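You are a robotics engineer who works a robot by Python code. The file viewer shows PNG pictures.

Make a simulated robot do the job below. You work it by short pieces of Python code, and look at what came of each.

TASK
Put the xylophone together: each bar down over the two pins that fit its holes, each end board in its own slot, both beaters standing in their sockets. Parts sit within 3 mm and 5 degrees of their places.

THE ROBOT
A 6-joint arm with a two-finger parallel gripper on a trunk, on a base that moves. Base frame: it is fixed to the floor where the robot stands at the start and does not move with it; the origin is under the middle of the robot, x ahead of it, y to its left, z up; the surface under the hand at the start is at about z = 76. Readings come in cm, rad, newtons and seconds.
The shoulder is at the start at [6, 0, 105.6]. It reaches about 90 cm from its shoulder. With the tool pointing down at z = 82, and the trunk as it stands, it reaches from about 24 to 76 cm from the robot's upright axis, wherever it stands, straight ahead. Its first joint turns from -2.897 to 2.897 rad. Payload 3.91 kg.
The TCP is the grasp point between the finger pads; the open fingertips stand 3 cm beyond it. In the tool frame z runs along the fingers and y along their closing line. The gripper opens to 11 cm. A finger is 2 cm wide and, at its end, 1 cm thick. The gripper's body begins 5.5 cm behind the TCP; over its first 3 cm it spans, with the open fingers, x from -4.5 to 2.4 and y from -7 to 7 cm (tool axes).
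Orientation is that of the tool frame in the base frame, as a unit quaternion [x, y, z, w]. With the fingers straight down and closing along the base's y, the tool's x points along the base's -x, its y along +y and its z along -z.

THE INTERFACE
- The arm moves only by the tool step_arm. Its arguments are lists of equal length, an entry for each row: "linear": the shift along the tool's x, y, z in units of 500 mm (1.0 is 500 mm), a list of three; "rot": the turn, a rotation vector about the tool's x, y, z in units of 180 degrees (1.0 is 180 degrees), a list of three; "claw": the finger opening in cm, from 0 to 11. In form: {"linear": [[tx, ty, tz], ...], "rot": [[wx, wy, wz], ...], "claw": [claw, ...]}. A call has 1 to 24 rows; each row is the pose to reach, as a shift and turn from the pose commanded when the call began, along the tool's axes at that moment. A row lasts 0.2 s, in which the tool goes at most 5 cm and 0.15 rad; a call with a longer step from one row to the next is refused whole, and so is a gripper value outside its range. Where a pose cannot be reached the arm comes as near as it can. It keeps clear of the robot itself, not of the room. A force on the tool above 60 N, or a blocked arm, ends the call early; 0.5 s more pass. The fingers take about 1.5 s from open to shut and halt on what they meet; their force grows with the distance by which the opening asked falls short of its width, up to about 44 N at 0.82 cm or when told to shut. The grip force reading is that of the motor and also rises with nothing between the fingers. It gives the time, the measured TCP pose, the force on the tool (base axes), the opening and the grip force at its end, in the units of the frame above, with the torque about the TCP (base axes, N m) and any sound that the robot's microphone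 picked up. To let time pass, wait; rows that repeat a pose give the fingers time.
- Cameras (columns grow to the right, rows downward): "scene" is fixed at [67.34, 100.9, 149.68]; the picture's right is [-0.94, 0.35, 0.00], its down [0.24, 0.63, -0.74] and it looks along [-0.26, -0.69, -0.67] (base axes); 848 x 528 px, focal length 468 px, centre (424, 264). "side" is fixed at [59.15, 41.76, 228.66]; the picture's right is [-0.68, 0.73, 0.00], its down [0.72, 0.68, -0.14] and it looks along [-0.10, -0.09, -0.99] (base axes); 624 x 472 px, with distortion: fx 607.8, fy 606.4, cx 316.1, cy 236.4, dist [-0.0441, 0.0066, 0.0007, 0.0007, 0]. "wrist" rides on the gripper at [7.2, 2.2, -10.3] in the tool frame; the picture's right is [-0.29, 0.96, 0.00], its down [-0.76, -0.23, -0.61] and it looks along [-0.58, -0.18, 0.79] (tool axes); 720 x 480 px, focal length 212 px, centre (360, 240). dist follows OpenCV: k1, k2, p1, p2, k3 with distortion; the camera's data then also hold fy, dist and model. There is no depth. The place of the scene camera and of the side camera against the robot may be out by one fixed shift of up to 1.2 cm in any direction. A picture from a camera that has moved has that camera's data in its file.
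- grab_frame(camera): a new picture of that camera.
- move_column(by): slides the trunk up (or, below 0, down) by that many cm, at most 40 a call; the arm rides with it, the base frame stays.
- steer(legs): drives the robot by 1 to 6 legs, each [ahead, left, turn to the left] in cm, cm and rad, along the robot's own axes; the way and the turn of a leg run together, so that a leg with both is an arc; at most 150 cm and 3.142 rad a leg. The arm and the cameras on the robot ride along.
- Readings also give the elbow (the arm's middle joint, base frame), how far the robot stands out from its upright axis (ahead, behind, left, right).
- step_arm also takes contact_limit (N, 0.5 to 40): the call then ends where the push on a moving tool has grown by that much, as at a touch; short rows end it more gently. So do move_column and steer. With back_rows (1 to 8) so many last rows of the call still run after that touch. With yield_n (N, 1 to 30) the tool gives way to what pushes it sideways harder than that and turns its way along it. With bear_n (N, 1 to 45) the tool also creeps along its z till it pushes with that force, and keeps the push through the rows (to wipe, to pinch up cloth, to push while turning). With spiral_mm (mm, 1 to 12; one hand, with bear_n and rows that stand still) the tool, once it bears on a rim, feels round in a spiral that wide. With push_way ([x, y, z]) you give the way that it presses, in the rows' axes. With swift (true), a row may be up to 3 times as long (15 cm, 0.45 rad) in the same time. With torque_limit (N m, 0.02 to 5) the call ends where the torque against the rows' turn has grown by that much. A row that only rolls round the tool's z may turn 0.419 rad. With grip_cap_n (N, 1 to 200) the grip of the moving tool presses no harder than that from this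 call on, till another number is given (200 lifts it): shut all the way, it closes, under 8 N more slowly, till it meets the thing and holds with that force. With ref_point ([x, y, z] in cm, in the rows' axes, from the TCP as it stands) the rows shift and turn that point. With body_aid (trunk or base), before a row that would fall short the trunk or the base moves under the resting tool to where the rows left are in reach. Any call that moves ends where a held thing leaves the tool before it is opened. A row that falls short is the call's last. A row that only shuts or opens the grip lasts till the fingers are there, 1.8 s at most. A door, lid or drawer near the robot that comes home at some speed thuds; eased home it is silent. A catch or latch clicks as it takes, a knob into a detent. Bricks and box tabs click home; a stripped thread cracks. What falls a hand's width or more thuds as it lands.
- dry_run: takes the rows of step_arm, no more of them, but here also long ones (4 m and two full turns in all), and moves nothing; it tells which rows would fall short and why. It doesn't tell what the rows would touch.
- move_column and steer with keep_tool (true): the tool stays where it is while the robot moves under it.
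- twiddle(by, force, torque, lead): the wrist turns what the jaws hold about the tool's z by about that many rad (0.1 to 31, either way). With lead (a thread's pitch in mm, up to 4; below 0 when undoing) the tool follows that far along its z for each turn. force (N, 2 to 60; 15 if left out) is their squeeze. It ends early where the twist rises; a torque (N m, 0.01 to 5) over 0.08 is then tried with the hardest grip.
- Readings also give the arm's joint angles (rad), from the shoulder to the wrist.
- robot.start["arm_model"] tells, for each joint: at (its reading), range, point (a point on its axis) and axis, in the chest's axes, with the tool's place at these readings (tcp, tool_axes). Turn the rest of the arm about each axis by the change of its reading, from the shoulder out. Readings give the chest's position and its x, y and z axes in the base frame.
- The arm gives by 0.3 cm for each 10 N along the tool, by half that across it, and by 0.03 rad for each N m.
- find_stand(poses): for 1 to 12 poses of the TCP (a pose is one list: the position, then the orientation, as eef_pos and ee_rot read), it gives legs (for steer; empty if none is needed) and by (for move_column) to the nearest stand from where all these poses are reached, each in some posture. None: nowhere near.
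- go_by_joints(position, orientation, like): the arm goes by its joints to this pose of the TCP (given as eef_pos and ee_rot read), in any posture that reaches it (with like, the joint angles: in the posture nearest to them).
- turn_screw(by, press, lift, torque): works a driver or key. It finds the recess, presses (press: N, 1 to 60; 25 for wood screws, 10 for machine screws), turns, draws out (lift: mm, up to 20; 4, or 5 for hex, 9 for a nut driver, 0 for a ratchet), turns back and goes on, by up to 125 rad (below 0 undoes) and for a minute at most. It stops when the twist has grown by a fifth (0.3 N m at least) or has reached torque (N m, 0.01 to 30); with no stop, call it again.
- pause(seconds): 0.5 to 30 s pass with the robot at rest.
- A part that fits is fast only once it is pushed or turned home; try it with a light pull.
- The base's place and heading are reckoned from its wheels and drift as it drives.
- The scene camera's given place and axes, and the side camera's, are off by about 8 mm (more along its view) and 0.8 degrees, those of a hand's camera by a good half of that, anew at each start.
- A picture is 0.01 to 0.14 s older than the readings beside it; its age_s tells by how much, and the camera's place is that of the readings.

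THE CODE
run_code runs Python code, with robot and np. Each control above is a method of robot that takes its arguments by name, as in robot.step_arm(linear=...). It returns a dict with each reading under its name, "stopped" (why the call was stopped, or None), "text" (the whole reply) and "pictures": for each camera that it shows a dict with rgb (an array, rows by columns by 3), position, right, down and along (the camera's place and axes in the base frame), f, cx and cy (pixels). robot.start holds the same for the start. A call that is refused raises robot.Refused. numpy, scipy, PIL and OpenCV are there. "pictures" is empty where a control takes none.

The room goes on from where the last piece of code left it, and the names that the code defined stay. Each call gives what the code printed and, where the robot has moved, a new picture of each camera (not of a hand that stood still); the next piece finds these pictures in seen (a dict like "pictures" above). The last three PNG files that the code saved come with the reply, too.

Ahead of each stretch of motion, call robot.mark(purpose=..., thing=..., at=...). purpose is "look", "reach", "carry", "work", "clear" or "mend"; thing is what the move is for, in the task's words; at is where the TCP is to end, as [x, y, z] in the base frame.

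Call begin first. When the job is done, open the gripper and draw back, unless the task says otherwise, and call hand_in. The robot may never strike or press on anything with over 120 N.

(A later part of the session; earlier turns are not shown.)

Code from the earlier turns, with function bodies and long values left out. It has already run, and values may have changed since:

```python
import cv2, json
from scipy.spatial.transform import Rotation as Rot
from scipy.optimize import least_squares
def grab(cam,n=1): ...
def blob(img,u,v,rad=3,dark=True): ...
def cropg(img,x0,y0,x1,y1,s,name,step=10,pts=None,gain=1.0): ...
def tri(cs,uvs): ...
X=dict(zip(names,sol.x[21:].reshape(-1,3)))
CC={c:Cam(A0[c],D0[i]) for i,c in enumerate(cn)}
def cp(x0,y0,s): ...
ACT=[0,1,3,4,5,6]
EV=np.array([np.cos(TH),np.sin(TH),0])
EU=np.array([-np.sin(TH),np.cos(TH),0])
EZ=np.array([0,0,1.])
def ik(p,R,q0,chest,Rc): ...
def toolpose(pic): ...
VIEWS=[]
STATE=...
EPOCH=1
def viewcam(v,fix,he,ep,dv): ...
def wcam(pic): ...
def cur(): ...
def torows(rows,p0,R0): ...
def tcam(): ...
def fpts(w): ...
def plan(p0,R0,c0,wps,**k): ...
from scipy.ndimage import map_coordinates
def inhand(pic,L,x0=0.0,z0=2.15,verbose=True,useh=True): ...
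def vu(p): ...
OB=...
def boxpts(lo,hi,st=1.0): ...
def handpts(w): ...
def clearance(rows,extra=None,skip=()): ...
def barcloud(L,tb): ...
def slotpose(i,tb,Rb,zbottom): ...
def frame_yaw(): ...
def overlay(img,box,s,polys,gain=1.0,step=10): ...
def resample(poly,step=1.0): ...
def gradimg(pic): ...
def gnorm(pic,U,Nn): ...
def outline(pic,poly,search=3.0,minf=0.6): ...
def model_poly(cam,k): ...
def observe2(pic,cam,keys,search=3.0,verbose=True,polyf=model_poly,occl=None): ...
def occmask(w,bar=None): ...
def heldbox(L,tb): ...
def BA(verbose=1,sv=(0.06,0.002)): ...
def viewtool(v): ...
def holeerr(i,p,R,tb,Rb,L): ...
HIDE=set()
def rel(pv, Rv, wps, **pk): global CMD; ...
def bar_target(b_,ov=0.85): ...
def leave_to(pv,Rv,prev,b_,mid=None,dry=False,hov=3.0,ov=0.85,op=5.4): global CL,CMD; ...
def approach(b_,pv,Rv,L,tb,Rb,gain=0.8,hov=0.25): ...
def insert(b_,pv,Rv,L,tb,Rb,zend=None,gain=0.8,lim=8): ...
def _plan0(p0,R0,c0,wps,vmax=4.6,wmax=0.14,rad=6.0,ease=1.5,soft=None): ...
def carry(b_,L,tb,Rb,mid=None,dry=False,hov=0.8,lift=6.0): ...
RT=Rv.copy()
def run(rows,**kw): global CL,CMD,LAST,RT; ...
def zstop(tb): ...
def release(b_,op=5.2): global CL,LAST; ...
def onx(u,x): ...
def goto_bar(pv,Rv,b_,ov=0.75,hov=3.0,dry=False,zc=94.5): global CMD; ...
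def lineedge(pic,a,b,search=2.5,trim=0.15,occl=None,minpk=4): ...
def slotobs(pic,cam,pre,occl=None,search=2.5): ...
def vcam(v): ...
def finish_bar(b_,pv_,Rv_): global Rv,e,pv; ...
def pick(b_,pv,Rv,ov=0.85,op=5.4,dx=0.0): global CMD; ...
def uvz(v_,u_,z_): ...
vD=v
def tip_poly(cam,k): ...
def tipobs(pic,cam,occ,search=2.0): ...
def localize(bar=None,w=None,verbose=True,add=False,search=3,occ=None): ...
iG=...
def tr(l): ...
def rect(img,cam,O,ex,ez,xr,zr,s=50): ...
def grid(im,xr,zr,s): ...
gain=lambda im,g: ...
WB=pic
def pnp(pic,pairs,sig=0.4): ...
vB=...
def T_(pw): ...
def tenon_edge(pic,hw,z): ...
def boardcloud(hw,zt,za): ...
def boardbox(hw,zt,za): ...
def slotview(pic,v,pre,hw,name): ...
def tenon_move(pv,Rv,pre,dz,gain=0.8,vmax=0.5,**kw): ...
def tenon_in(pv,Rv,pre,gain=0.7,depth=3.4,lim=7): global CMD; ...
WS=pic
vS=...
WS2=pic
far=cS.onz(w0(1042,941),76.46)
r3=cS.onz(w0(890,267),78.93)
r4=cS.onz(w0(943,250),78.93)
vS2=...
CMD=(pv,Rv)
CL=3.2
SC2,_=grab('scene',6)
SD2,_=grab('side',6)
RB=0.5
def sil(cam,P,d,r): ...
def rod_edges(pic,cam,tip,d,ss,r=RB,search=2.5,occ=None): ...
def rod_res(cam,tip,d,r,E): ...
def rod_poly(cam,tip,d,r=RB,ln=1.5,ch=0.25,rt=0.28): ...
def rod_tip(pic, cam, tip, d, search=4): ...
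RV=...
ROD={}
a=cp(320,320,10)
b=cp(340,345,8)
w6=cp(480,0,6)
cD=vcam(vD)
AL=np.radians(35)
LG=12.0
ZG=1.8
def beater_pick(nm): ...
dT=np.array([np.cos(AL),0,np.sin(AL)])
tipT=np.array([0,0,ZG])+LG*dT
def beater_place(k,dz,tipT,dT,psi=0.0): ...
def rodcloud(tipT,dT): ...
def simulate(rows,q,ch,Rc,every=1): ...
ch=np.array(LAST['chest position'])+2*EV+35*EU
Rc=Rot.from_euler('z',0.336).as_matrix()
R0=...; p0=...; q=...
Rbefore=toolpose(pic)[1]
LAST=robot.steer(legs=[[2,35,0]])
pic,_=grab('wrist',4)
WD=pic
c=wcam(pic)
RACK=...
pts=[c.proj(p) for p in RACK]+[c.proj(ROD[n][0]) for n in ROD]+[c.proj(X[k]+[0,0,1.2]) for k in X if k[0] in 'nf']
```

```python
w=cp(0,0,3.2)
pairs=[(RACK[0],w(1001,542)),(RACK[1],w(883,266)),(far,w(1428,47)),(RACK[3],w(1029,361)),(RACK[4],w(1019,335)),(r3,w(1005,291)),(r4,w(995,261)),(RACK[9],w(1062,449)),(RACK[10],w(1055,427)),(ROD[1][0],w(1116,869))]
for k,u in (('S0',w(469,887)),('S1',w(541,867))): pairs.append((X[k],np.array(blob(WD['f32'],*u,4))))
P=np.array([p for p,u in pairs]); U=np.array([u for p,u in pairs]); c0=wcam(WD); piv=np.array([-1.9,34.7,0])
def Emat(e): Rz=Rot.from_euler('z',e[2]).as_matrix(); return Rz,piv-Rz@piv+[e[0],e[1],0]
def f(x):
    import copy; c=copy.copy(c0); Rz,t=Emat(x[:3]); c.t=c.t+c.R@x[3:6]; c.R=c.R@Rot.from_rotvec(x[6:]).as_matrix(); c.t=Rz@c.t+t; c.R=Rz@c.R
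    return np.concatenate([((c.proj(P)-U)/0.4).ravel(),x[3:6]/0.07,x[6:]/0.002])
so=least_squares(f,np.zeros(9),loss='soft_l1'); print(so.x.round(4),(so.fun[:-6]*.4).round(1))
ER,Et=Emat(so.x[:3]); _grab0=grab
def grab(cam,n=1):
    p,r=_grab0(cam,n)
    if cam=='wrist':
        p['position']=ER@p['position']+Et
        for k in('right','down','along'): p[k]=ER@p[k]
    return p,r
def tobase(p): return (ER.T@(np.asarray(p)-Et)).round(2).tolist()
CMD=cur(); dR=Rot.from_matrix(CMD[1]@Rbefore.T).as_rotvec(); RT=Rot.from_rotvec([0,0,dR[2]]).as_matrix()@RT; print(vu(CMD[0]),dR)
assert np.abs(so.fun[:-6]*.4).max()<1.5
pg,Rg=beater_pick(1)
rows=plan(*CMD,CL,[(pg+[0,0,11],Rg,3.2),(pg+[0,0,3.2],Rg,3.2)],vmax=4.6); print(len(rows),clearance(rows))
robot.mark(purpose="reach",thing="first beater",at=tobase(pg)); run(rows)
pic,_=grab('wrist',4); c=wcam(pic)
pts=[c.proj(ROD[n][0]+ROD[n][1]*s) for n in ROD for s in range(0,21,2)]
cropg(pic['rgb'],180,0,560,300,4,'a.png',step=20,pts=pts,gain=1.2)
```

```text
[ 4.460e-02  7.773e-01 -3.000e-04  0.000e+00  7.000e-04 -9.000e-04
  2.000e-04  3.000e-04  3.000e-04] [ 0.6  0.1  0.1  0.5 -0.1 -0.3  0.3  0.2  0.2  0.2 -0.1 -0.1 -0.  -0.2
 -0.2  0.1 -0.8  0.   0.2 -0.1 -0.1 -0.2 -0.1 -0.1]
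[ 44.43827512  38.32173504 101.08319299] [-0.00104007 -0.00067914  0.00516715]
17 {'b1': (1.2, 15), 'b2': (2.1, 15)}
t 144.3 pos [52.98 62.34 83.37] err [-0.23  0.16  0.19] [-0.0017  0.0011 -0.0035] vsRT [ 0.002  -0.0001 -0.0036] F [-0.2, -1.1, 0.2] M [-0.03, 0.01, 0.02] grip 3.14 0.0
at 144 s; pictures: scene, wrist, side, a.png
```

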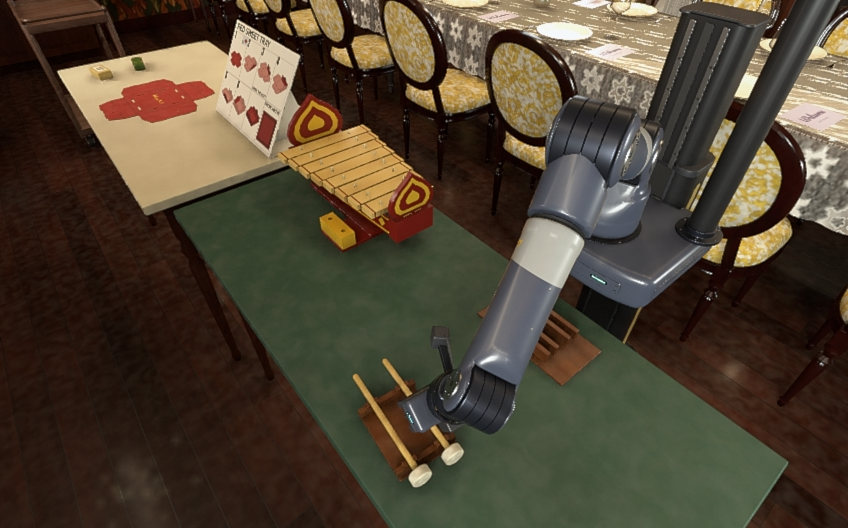

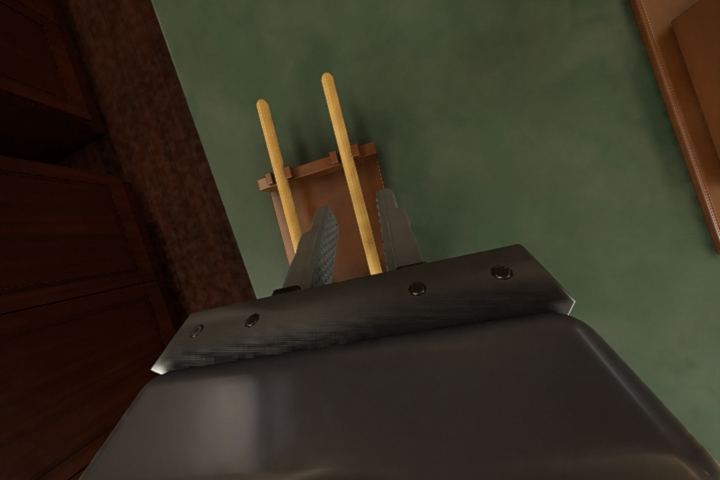

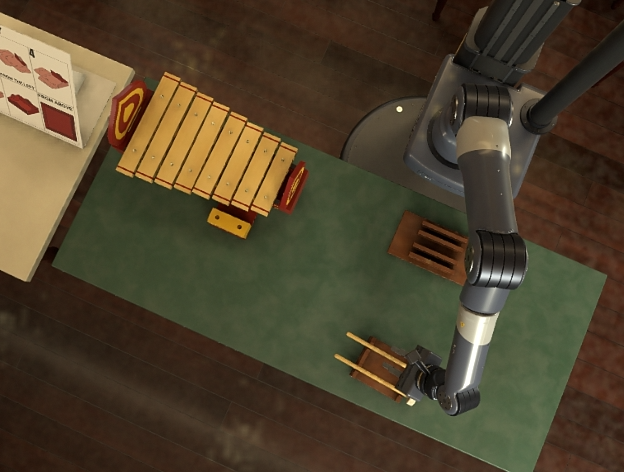

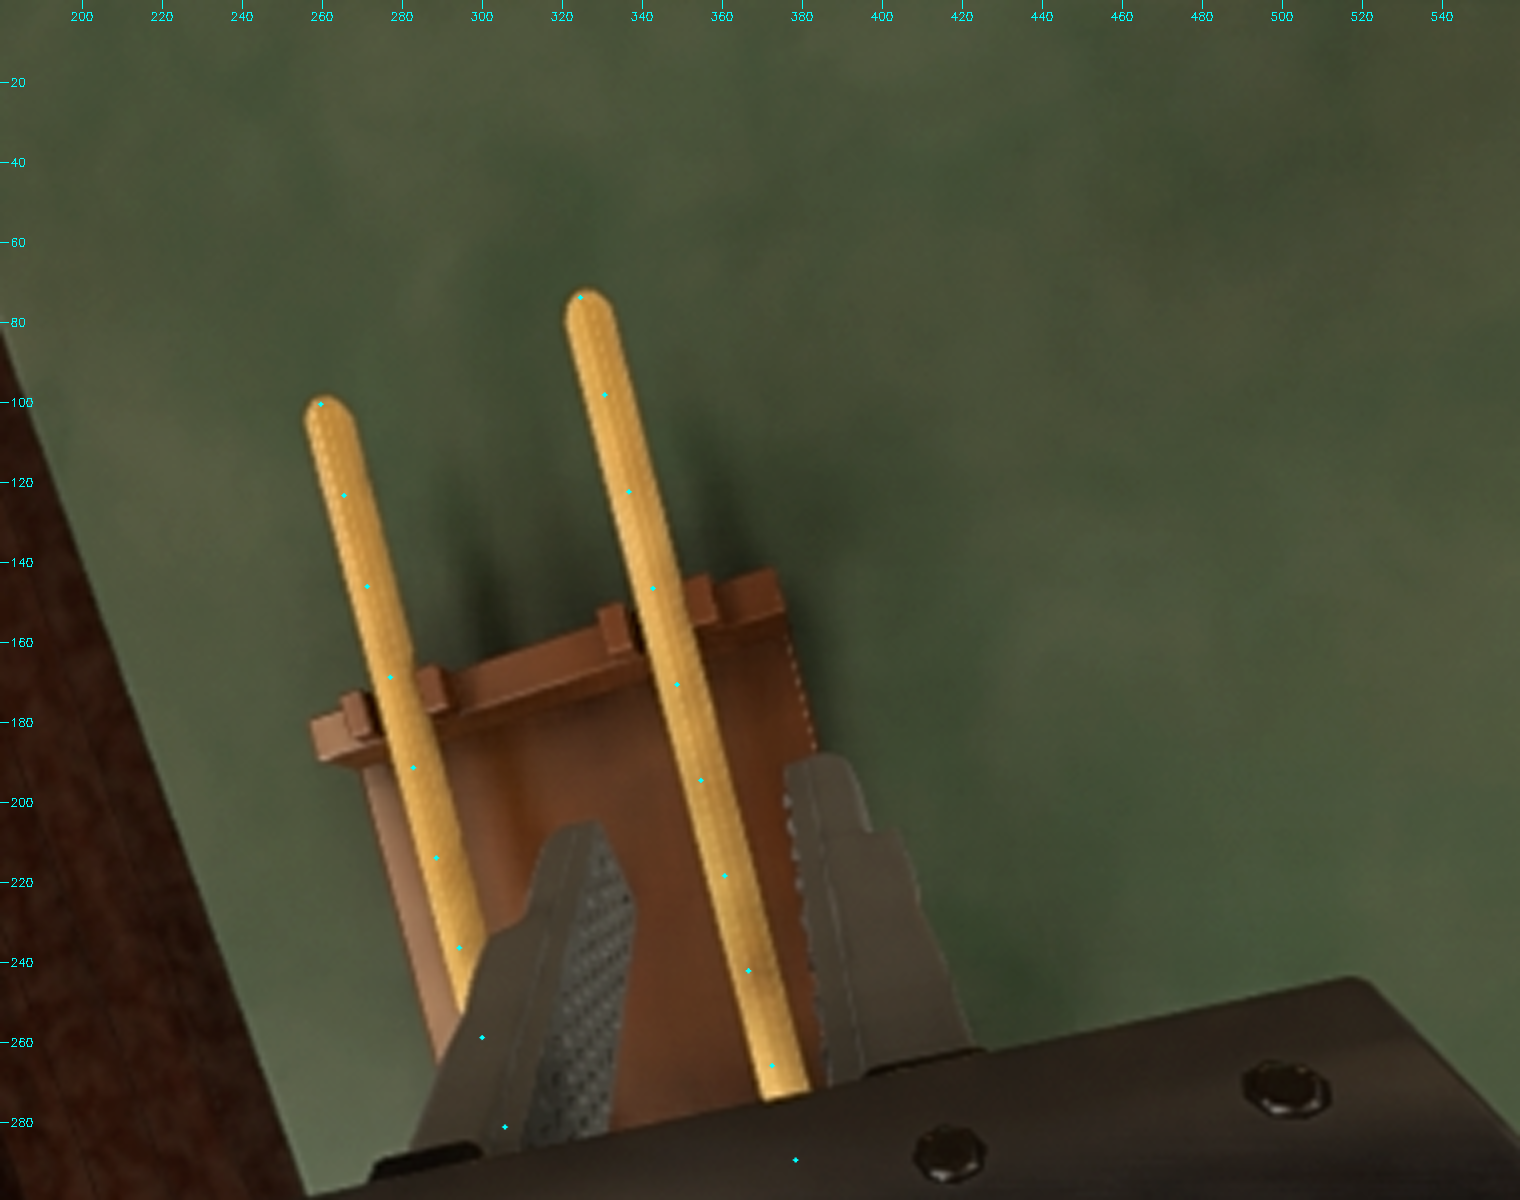

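```python
RB=0.47
def rodloc(pic,rods,w,held=None):
    v=dict(cam='wrist',pic=pic,obs={},epoch=EPOCH,dv=np.zeros(6)); occ=occmask(w,held)
    for it in range(2):
        c=vcam(v); EE={n:rod_edges(pic,c,*ROD[n],[0.8,1.4,2,2.6,3.2,3.8,4.4,8,8.7,9.4,10,11,12,13,14,15],RB,3.5 if it==0 else 2,occ) for n in rods}
        TP={}
        if it>0:
            for n in rods:
                s=rod_tip(pic,c,*ROD[n])
                if s is not None: TP[n]=c.proj(ROD[n][0]+s*ROD[n][1])
        def f(d):
            c=viewcam(v,None,STATE['he'],None,d); r=[rod_res(c,*ROD[n],RB,EE[n])/0.7 for n in rods if EE[n]]
            for n,u in TP.items():
                ax=c.proj(ROD[n][0]+ROD[n][1])-c.proj(ROD[n][0]); r.append([(c.proj(ROD[n][0])-u)@ax/np.linalg.norm(ax)/0.4])
            return np.concatenate(r+[d[:3]/0.1,d[3:]/0.0025])
        so=least_squares(f,v['dv'],loss='soft_l1'); v['dv']=so.x
    p,R=viewtool(v); print('rodloc',{n:len(EE[n]) for n in rods},list(TP),'rms',np.sqrt((so.fun[:-6]**2).mean()).round(2),so.x.round(3),vu(p).round(2))
    return p,R,v
def rod_in_tool(nm,pv,Rv):
    t=Rv.T@(ROD[nm][0]-pv); d=-Rv.T@ROD[nm][1]; return t,d,(t-d*t[0]/d[0])
pv,Rv,v=rodloc(pic,(1,2),3.14); print(vu(pg))
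def descend_beater(nm,pv,Rv,rods):
    pg,Rg=beater_pick(nm); pc_=pg.copy(); pc_[:2]=pv[:2]+0.75*(pg-pv)[:2]
    run(rel(pv,Rv,[(pc_,Rg,2.4)],vmax=1.3,ease=1.5))
    pic,_=grab('wrist',4); pv,Rv,v=rodloc(pic,rods,2.4); print([x.round(3) for x in rod_in_tool(nm,pv,Rv)]); return pv,Rv,pic
pv,Rv,pic=descend_beater(1,pv,Rv,(1,2))
```

```text
rodloc {1: 32, 2: 24} [1, 2] rms 0.31 [-0.112 -0.018 -0.04   0.    -0.001  0.003] [70.45 41.69 83.43]
[70.51720707 41.52509072 79.98583997]
t 145.6 pos [53.31 62.15 79.94] err [ 0.13 -0.06 -0.04] [-0.0043  0.0014  0.0034] vsRT [-0.0026  0.0008 -0.0019] F [-0.1, -1.1, 0.7] M [0.01, -0.02, 0.0] grip 2.34 0.1
rodloc {1: 28, 2: 16} [1, 2] rms 0.35 [-0.034  0.037  0.008 -0.     0.     0.002] [70.65 41.49 79.94]
[array([9.796, 0.154, 8.69 ]), array([0.816, 0.002, 0.578]), array([0.   , 0.133, 1.751])]
at 146 s; pictures: scene, wrist, side
```

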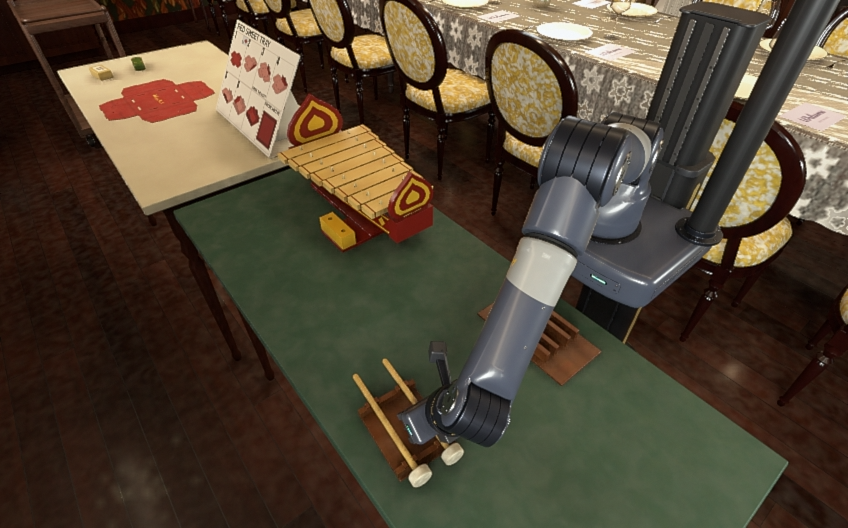

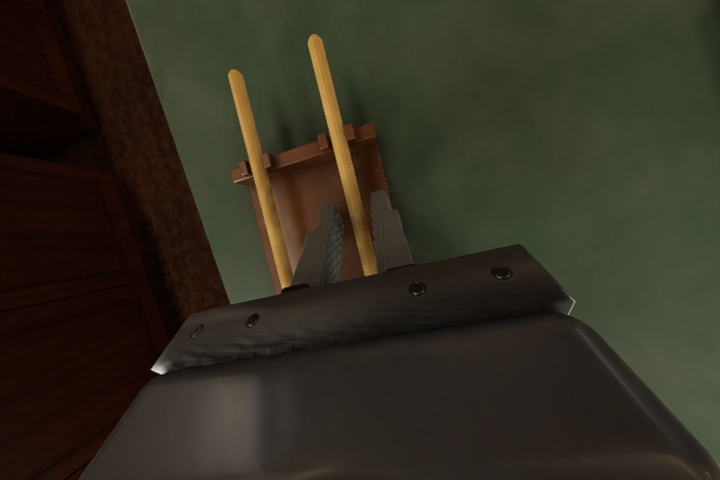

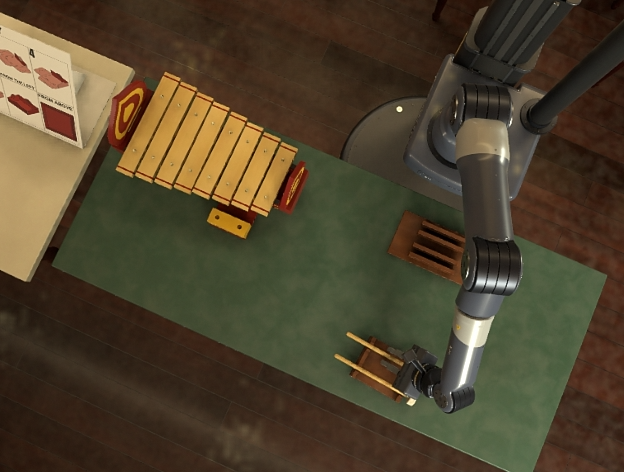

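```python
def rod_inhand(pic,t0,d0,w,verbose=True):
    tc=tcam(); occ=occmask(w); t,d=t0.copy(),d0.copy()
    for it in range(3):
        E=rod_edges(pic,tc,t,-d,np.arange(0.8,10,0.45),RB,4 if it==0 else 2,occ); s=rod_tip(pic,tc,t,-d); ut=tc.proj(t-s*d)
        e2=np.cross(d0,[0,1.,0]); Lq=t0[0]/d0[0]
        def up(x):
            g=t0-d0*Lq+x[0]*np.array([0,1.,0])+x[1]*e2; dd=d0+x[2]*np.array([0,1.,0])+x[3]*e2; dd/=np.linalg.norm(dd); return g+dd*(Lq+x[4]),dd
        def f(x):
            t_,d_=up(x); ax=tc.proj(t_+d_*.1)-tc.proj(t_)
            return np.concatenate([rod_res(tc,t_,-d_,RB,E)/0.6,[(tc.proj(t_)-ut)@ax/np.linalg.norm(ax)/0.4,x[0]/0.05,x[1]/0.08,x[2]/0.01,x[3]/0.008,x[4]/0.3]])
        so=least_squares(f,np.zeros(5),loss='soft_l1'); t,d=up(so.x)
    if verbose: print('rod in hand',t.round(3),d.round(4),'x',so.x.round(3),'n',len(E),'rms',np.sqrt((so.fun[:-6]**2).mean()).round(2),'tip px',ut.round(1))
    return t,d
def close_lift(nm,pv,Rv):
    global CMD
    t0,d0,g=rod_in_tool(nm,pv,Rv); CMD=(pv,Rv); p1=pv+Rv[:,1]*(g[1]-0.03)*0.5
    run([(pv,Rv,0.0)])
    pic,_=grab('wrist',4); t0[1]=0.03; d0[1]=0; d0/=np.linalg.norm(d0); rod_inhand(pic,t0,d0,1.0)
    assert 0.6<LAST['grip_width']<1.2
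    robot.mark(purpose="carry",thing="first beater" if nm==1 else "second beater",at=tobase(beater_place('S0' if nm==1 else 'S1',-3.3,t0,d0)[0]))
    run(plan(*CMD,CL,[(pv+[0,0,7],Rv,None)],vmax=2.5))
    pic,_=grab('wrist',4); t,d=rod_inhand(pic,t0,d0,1.0)
    return t,d,pic
tipT,dT,pic=close_lift(1,pv,Rv)
def rod_fixed(p,R,tipT,dT,ss):
    out=[]
    for c in('scene','side'):
        pc,_=grab(c,4); tw=p+R@tipT; dw=-R@dT; E=rod_edges(pc,CC[c],tw,dw,ss,RB,2.5)
        r_=rod_res(CC[c],tw,dw,RB,E); m=(r_[0::2]+r_[1::2])/2; print(c,len(E),'offset px',m.round(2),'tip',rod_tip(pc,CC[c],tw,dw)); out.append(pc)
    return out
p,R=cur(); rod_fixed(p,R,tipT,dT,np.arange(1,9.1,1));
```

```text
t 146.4 pos [53.26 62.19 80.04] err [-0.08  0.01  0.1 ] [-0.0022 -0.0003  0.0004] vsRT [-0.0035  0.0005 -0.0027] F [0.1, 0.5, -0.5] M [0.02, -0.01, 0.01] grip 0.81 43.3
['mean force: [0.01, -0.17, -0.05]']
rod in hand [9.775e+00 8.000e-03 8.519e+00] [ 8.181e-01 -8.000e-04  5.751e-01] x [-0.013 -0.085 -0.001 -0.004 -0.116] n 42 rms 0.32 tip px [311.4  38.7]
t 147.7 pos [53.19 62.11 87.  ] err [-0.15 -0.08  0.06] [-0.0017  0.0006  0.0026] vsRT [-0.0021  0.0013  0.0002] F [-0.3, 0.3, 0.3] M [-0.01, 0.01, 0.03] grip 0.81 44.1
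rod in hand [9.768 0.017 8.485] [ 8.182e-01 -4.000e-04  5.749e-01] x [-0.009 -0.106 -0.    -0.004 -0.142] n 42 rms 0.31 tip px [311.5  38.7]
scene 18 offset px [-1.52 -1.44 -1.49 -1.54 -1.54 -1.53 -1.54 -1.6  -1.56] tip 0.05492081974950296
side 18 offset px [-0.52 -0.67 -0.56 -0.67 -0.55 -0.63 -0.6  -0.63 -0.64] tip -0.08563572913939356
at 148 s; pictures: scene, wrist, side
```

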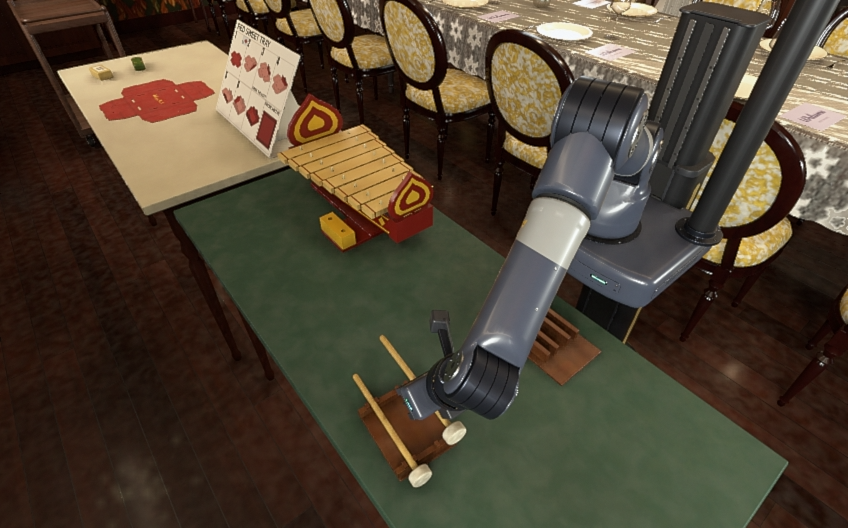

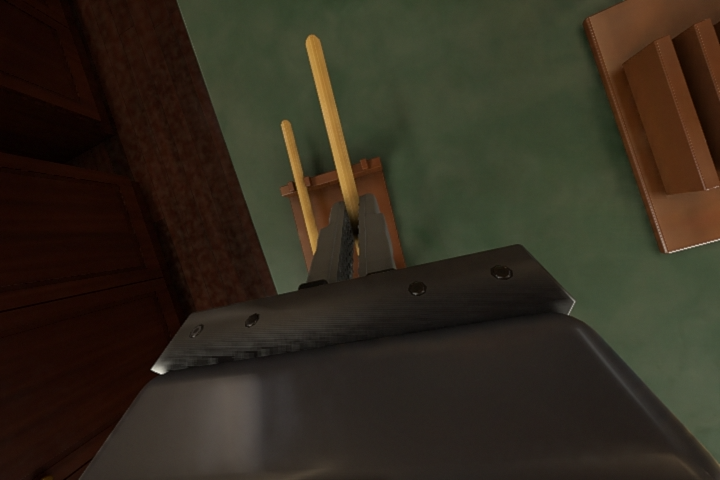

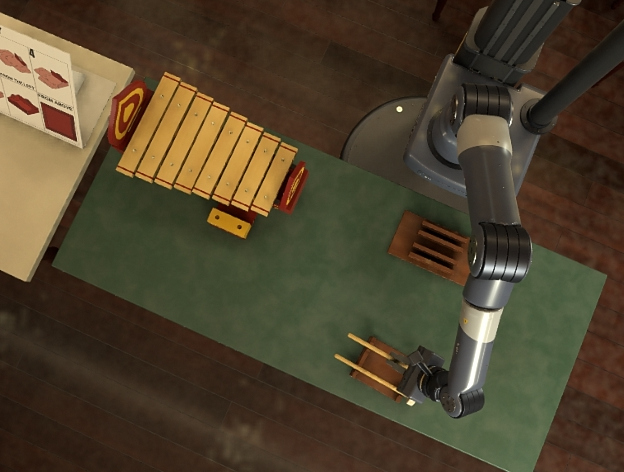

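```python
def rodbox(t,d): return np.array([t+o for o in([0,.6,0],[0,-.6,0])]+[t-d*12+o for o in([0,.6,0],[0,-.6,0])]+[t+d*.3])
def rod_joint(pic,v,t0,d0,w,ss=np.arange(0.8,9,0.6),cams=('scene','side')):
    tc=tcam(); occ=occmask(w); p,R=viewtool(v); F={c:grab(c,5)[0] for c in cams}; t,d=t0.copy(),d0.copy(); dp=np.zeros(3); r=0.49
    for it in range(2):
        E=rod_edges(pic,tc,t,-d,np.arange(0.8,10,0.45),r,3,occ); s=rod_tip(pic,tc,t,-d); ut=tc.proj(t-s*d)
        EF={c:rod_edges(F[c],CC[c],p+dp+R@t,-R@d,ss,r,2.5) for c in cams}
        e2=np.cross(d0,[0,1.,0]); Lq=t0[0]/d0[0]
        def up(x):
            g=t0-d0*Lq+x[0]*np.array([0,1.,0])+x[1]*e2; dd=d0+x[2]*np.array([0,1.,0])+x[3]*e2; dd/=np.linalg.norm(dd); return g+dd*(Lq+x[4]),dd,x[5:8],0.49+x[8]
        def f(x):
            t_,d_,dp_,r_=up(x); ax=tc.proj(t_+d_*.1)-tc.proj(t_); o=[rod_res(tc,t_,-d_,r_,E)/0.6]
            for c in cams:
                q=rod_res(CC[c],p+dp_+R@t_,-R@d_,r_,EF[c]); o.append((q[0::2]+q[1::2])/2/0.35)
            return np.concatenate(o+[[(tc.proj(t_)-ut)@ax/np.linalg.norm(ax)/0.4,x[0]/0.05,x[1]/0.1,x[2]/0.01,x[3]/0.008,x[4]/0.3],x[5:8]/0.07,[x[8]/0.02]])
        so=least_squares(f,np.zeros(9),loss='soft_l1'); t,d,dp,r=up(so.x)
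    print('joint',t.round(3),d.round(4),so.x.round(3),'res',{c:(len(EF[c]),rod_res(CC[c],p+dp+R@t,-R@d,r,EF[c]).mean().round(2)) for c in cams if EF[c]})
    return t,d
pv,Rv,v=rodloc(pic,(2,),0.81,rodbox(tipT,dT))
cW=vcam(v); print('rack corner',cW.proj(RACK[0]).round(1),cW.proj(RACK[7]).round(1))
t0=np.array([9.796,0.03,8.69]); d0=np.array([0.816,0,0.578])
tipT,dT=rod_joint(pic,v,t0,d0,0.81)
cropg(pic['rgb'],560,0,720,120,8,'a.png',pts=[cW.proj(p) for p in RACK],gain=1.4)
```

```text
rodloc {2: 22} [2] rms 0.28 [-0.031  0.105  0.047 -0.002 -0.     0.   ] [70.56 41.58 86.97]
rack corner [584.4  18.5] [652.6  40.6]
joint [ 9.822 -0.027  8.838] [ 0.8152 -0.0012  0.5792] [-0.042  0.088 -0.001  0.001  0.107  0.036  0.008 -0.055  0.   ] res {'scene': (28, np.float64(-0.04)), 'side': (28, np.float64(0.04))}
at 148 s; pictures: a.png
```

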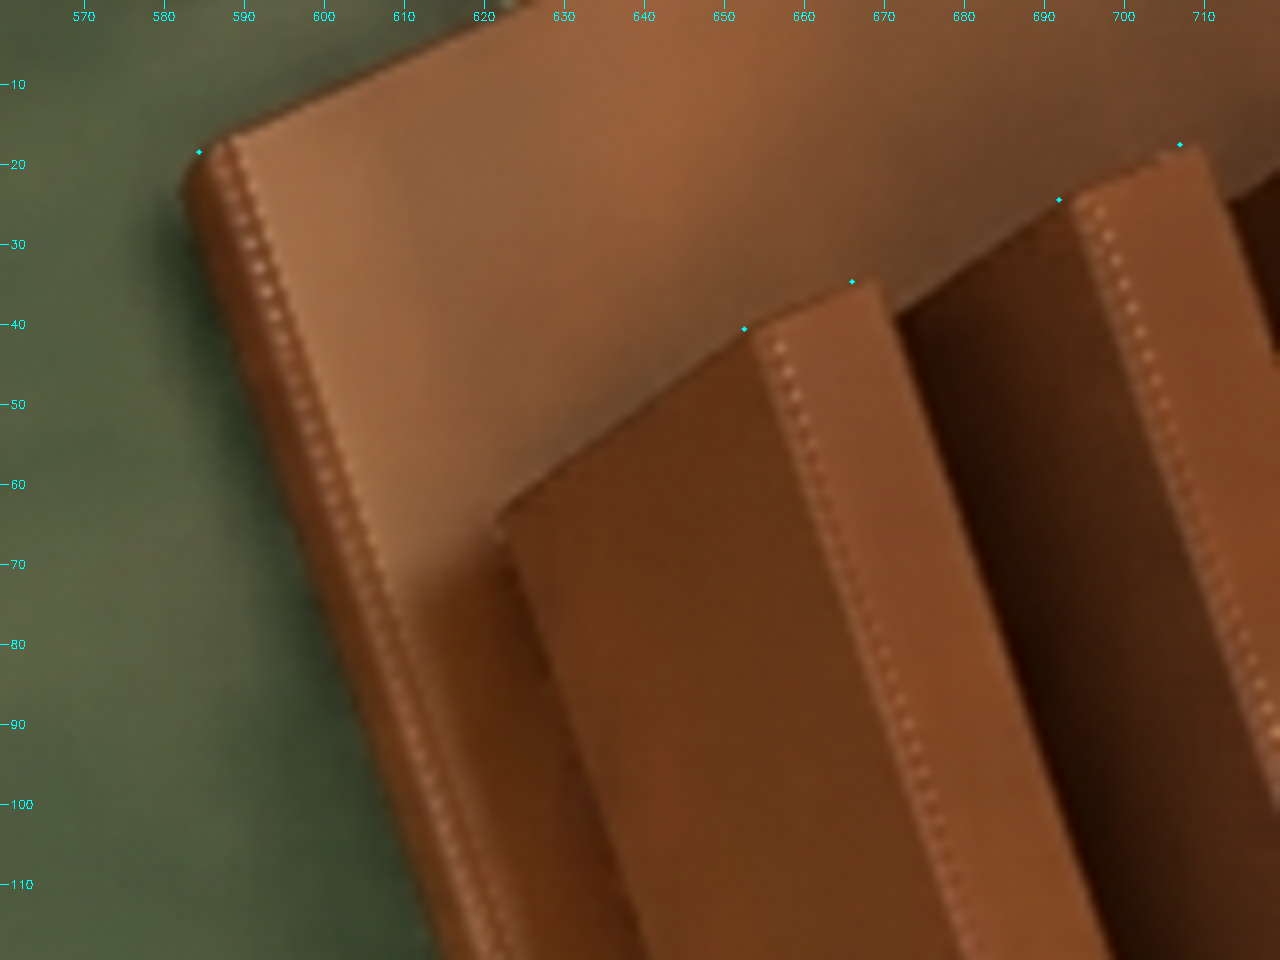

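```python
RB=0.49; tipT=np.array([9.81,-0.01,8.76]); dT=np.array([0.816,0,0.578]); dT/=np.linalg.norm(dT)
def carry_rows(k,pv,Rv,dz=2.0):
    ph,Rh=beater_place(k,dz,tipT,dT,psi=np.radians(2))
    return plan(pv,Rv,CL,[(uvz(71,34,96.5),None,None),(ph+[0,0,4.0]+6*EV+7*EU,None,None),(ph+[0,0,1.2],None,None),(ph,Rh,None)],vmax=4.8,wmax=0.147,rad=8,ease=1.5),ph,Rh
OB.pop('b1'); OB.pop('h1')
rows,ph,Rh=carry_rows('S0',pv,Rv); print(len(rows),clearance([(pv,Rv,1)]+rows,rodcloud(tipT,dT)))
print([vu(p+R@tipT).round(1).tolist() for p,R,c in rows])
ch=ER@np.array(LAST['chest position'])+Et; Rc=ER@np.array(LAST['chest axes']).T
q=simulate(rows,np.array(LAST['joint angles']),ch,Rc,4)
if len(rows)<=24: print(robot.dry_run(**torows([(p,R@Rv.T@RT,c) for p,R,c in rows],pv,RT))['text'])
```

```text
24 {'frame': (3.3, 22), 'sock': (1.9, 23), 'bars3': (1.6, 21), 'bars4': (3.5, 21)}
[[69.0, 28.0, 86.2], [68.1, 26.5, 88.2], [67.0, 25.0, 90.2], [66.0, 23.5, 91.8], [64.8, 21.8, 92.8], [63.6, 20.0, 93.2], [62.3, 18.0, 93.0], [61.1, 16.0, 92.6], [60.1, 13.9, 92.0], [59.2, 12.0, 91.4], [58.5, 10.0, 90.8], [57.9, 8.0, 90.2], [57.6, 6.0, 89.6], [57.4, 3.9, 89.1], [57.3, 1.8, 88.5], [57.4, -0.4, 88.1], [57.6, -2.6, 87.7], [57.6, -4.8, 87.1], [57.4, -6.9, 86.3], [56.8, -8.8, 85.3], [56.3, -10.6, 84.4], [56.0, -11.8, 83.8], [56.3, -12.0, 82.9], [56.4, -12.0, 82.6]]
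0 [70.6 41.  87.7] [-0.31  1.11  1.   -0.58  1.34 -0.89] 0.0 dq 0.04
4 [70.6 33.3 95.5] [-0.19  0.9   1.16 -0.67  1.25 -0.42] 0.0 dq 0.13
8 [68.4 22.5 97.5] [-0.02  0.78  1.36 -0.84  1.07  0.14] 0.0 dq 0.14
12 [65.8 11.2 98.4] [ 0.19  0.75  1.44 -1.03  0.93  0.7 ] 0.0 dq 0.14
16 [63.2 -0.  99.3] [ 0.39  0.78  1.4  -1.16  0.86  1.22] 0.0 dq 0.12
20 [57.6 -9.1 97.4] [ 0.58  0.84  1.39 -1.3   0.79  1.79] 0.0 dq 0.14
23 [ 56.4 -10.5  95.6] [ 0.61  0.87  1.39 -1.34  0.79  1.98] 0.0 dq 0.02
every row is in reach
at 148 s; pictures: scene, wrist, side
```

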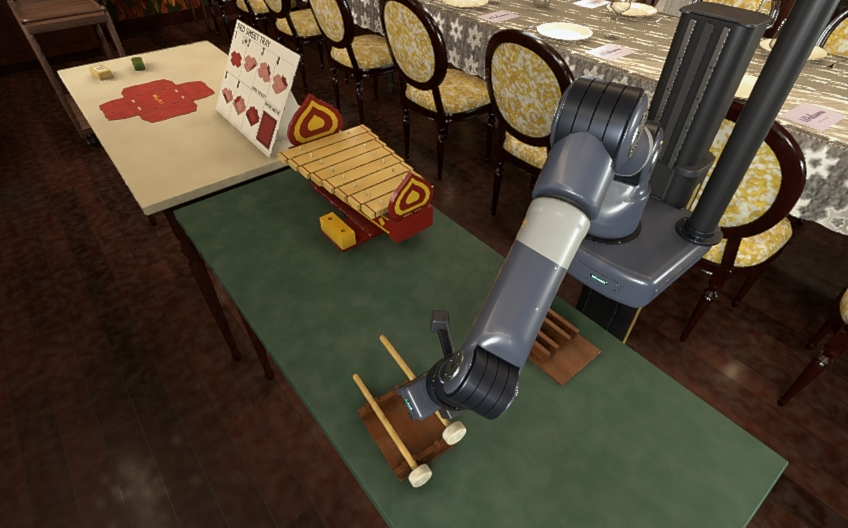

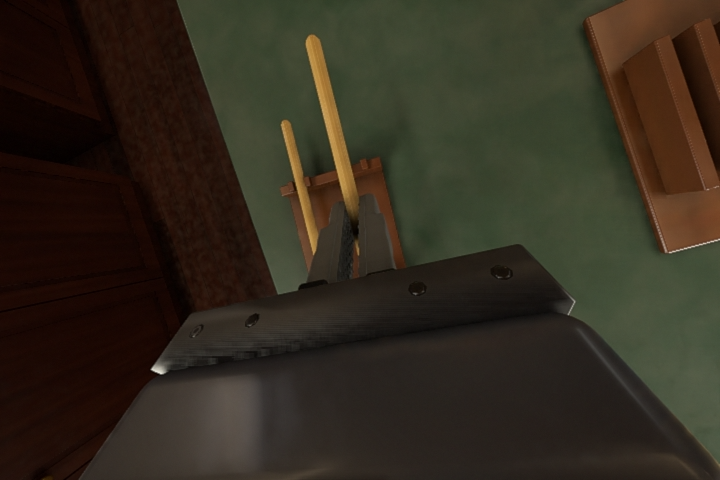

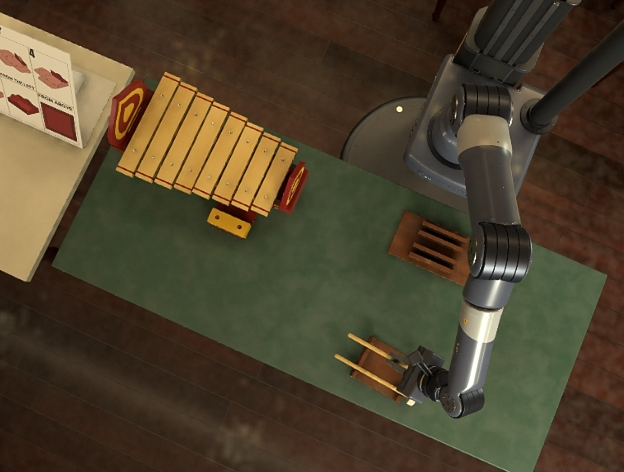

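```python
import inspect
print(len(rows), CL, tipT, dT)
print(vu(pv), vu(cur()[0]) if isinstance(cur(),tuple) else cur())
print(OB.keys() if hasattr(OB,'keys') else OB, HIDE)
```

```text
24 0.0 [ 9.81 -0.01  8.76] [0.81602448 0.         0.57801734]
[70.55739052 41.57513087 86.9664447 ] [70.47784876 41.46606782 86.99999442]
dict_keys(['frame', 'pins', 'sock', 'chest', 'armbase', 'card', 'bars', 'big', 'rack', 'small', 'bars2', 'bars3', 'bars4', 'b2', 'h2']) set()
at 148 s; pictures: none, as the robot has not moved
```

```python
CMD=(pv,Rv); r=run(rows)
print(vu(cur()[0]))
pv,Rv,pic,v=localize(bar=rodbox(tipT,dT))
print('tip',vu(pv+Rv@tipT),'dir',(Rv@dT)@np.stack([EV,EU,EZ],1),'S0',vu(X['S0']))
from PIL import Image
Image.fromarray(pic['rgb']).save('w.png')
```

```text
t 153.5 pos [56.93  8.4  95.56] err [ 0.14  0.05 -0.08] [-0.0003  0.0014  0.0004] vsRT [-0.0007  0.0015  0.0011] F [0.5, 0.1, 0.0] M [-0.02, -0.02, -0.02] grip 0.81 44.0
[ 56.57489309 -10.54696436  95.56138721]
loc ['n4', 'n6', 'f2', 'f3', 'f4', 'f5', 'f6'] bad [] rms 0.33 dv [-0.131 -0.01   0.047  0.001 -0.001  0.001] p [56.81  8.33 95.5 ]
tip [ 56.37577397 -12.02663771  82.4342916 ] dir [ 8.43763187e-05  1.19341435e-03 -9.99999284e-01] S0 [ 56.3682761  -12.02153587  80.57247871]
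at 154 s; pictures: scene, wrist, side, w.png
```

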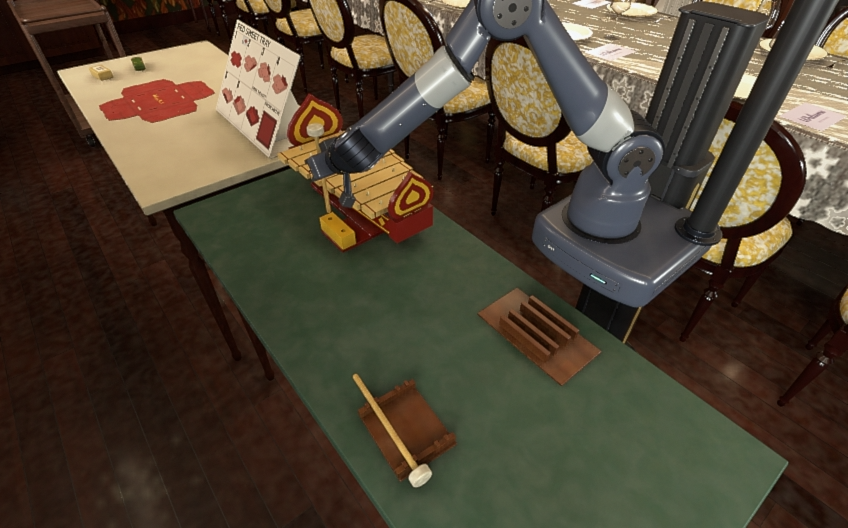

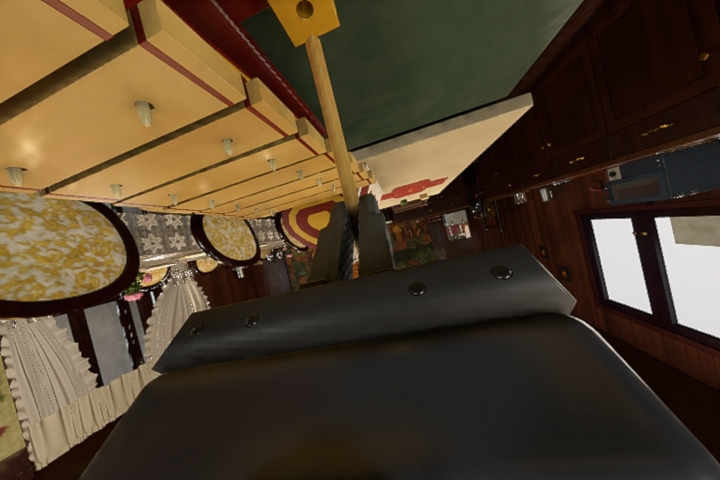

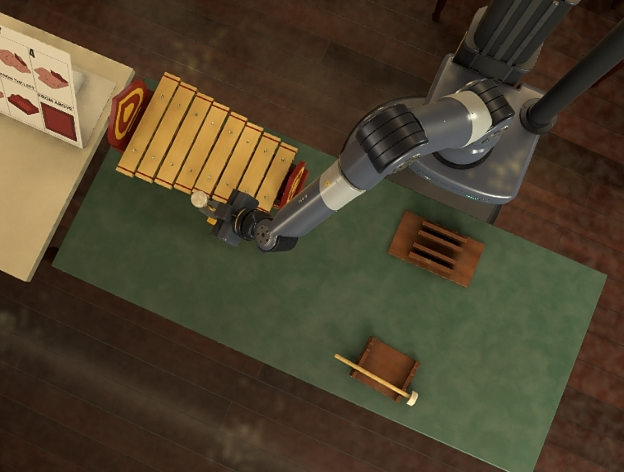

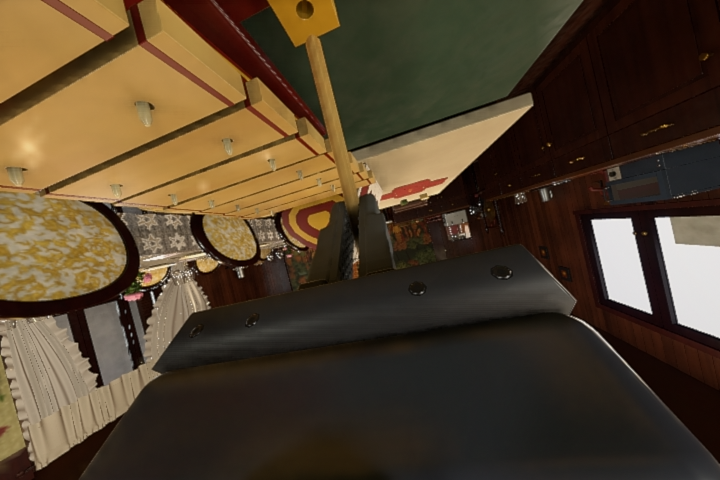

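```python
c=vcam(v)
P=np.array([X['S0'],X['S1'],pv+Rv@tipT,X['S0']+[0,0,2]])
print(c.proj(P))
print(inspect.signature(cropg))
pts=c.proj(P)
cropg(pic['rgb'],260,0,380,90,8,'a.png',10,pts)
sp,_=grab('scene',4); sd,_=grab('side',4)
print(CC['scene'].proj(P), CC['side'].proj(P))
cropg(sp['rgb'],295,110,385,260,7,'b.png',10,CC['scene'].proj(P))
cropg(sd['rgb'],180,180,260,250,10,'c.png',10,CC['side'].proj(P))
```

```text
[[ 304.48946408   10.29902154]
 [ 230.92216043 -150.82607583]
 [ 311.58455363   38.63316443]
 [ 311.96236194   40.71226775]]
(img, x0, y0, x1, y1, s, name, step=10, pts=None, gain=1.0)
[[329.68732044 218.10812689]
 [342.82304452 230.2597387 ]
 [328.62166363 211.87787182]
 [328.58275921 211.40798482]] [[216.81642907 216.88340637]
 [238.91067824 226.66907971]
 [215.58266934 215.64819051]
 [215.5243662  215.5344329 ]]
at 154 s; pictures: a.png, b.png, c.png
```

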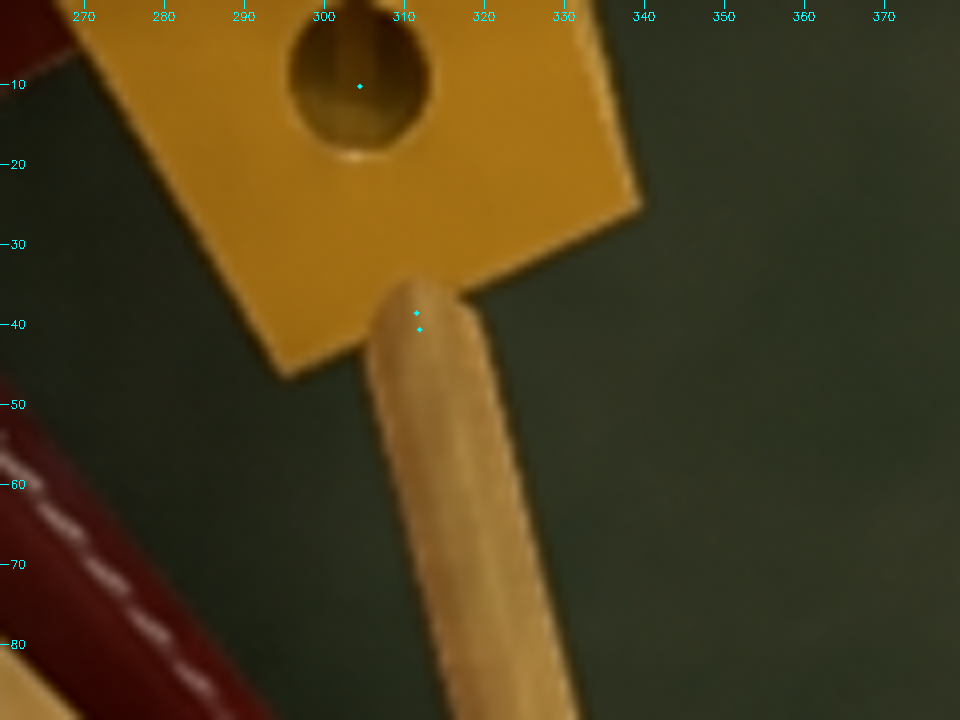

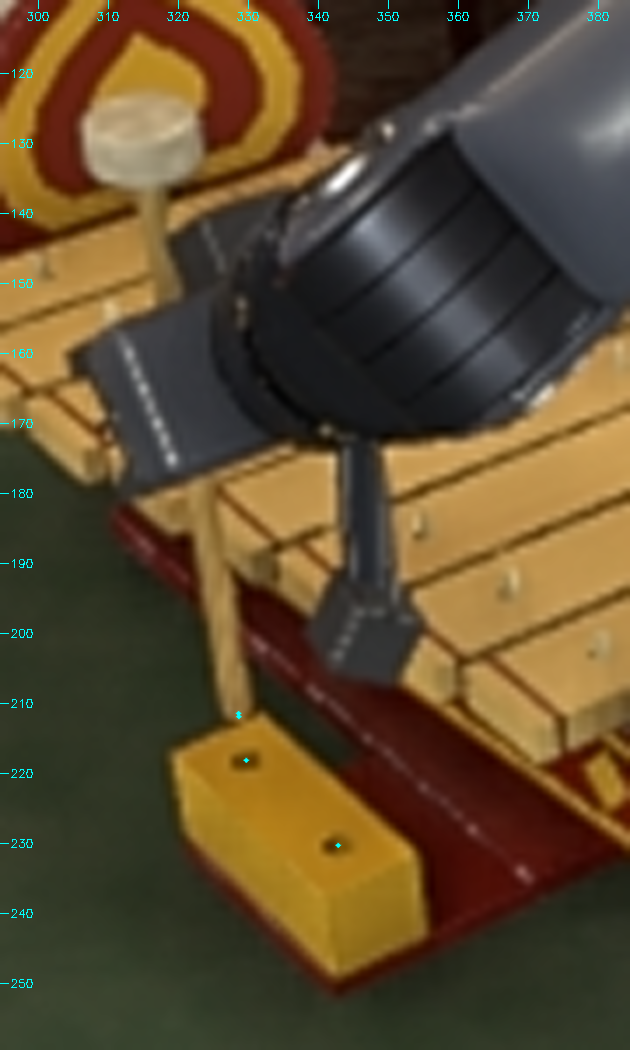

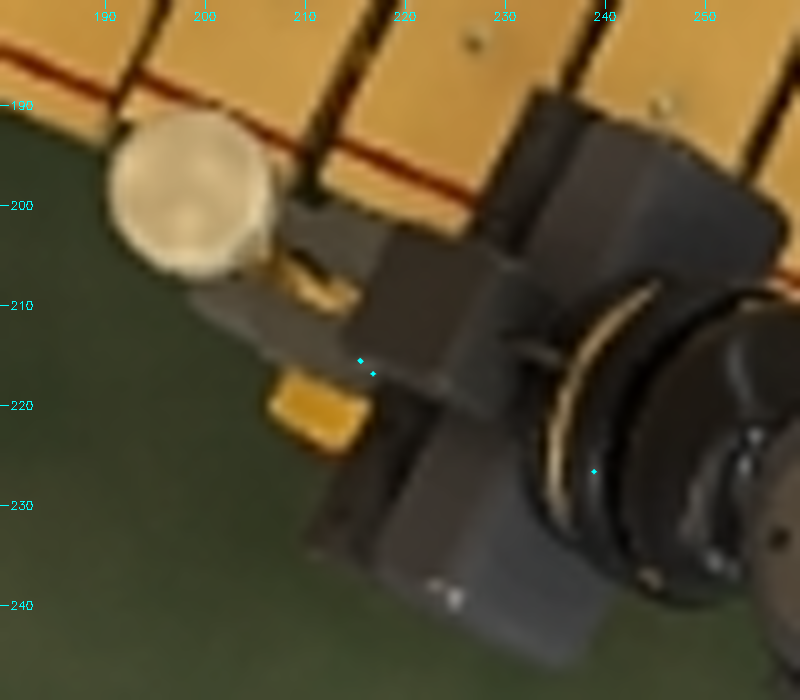

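```python
tp=pv+Rv@tipT; dw=Rv@dT
H=np.array([tp-dw*22.3,tp-dw*21.35,tp-dw*20.4])
print(CC['scene'].proj(H),CC['side'].proj(H))
print(LAST['joint angles'] if 'joint angles' in LAST else LAST.keys())
```

```text
[[314.17325155 124.56050023]
 [314.88003279 128.83185402]
 [315.57754883 133.04721463]] [[198.34248498 197.70909983]
 [199.1990069  198.60063654]
 [200.04295781 199.47905851]]
[0.609, 0.874, 0.0, 1.391, -1.337, 0.789, 1.986]
at 154 s; pictures: none, as the robot has not moved
```

```python
ph,Rh=beater_place('S0',0.4,tipT,dT,psi=np.radians(2))
run(rel(pv,Rv,[(ph,Rh,None)],vmax=0.9,ease=1.5))
pv,Rv,pic,v=localize(bar=rodbox(tipT,dT))
print('tip',vu(pv+Rv@tipT),'dir',(Rv@dT)@np.stack([EV,EU,EZ],1),'S0',vu(X['S0']))
c=vcam(v); P=np.array([X['S0'],pv+Rv@tipT]); pts=c.proj(P); print(pts)
cropg(pic['rgb'],270,0,360,80,10,'a.png',10,pts)
sp,_=grab('scene',4)
cropg(sp['rgb'],310,190,360,245,16,'b.png',10,CC['scene'].proj(P))
```

```text
t 154.8 pos [56.92  8.21 93.92] err [ 0.12 -0.14 -0.12] [0.0024 0.001  0.0014] vsRT [0.0033 0.0011 0.0018] F [0.1, -0.8, -0.2] M [-0.01, -0.05, -0.01] grip 0.81 44.0
loc ['n4', 'f2', 'f4', 'f5'] bad [] rms 0.23 dv [-0.1    0.002 -0.047  0.    -0.002  0.   ] p [56.79  8.24 93.89]
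tip [ 56.33231976 -12.08281868  80.81289044] dir [ 3.32135462e-04  3.23581447e-03 -9.99994710e-01] S0 [ 56.3682761  -12.02153587  80.57247871]
[[310.78728275  33.91228535]
 [311.58455363  38.63316443]]
at 155 s; pictures: scene, wrist, side, a.png, b.png
```

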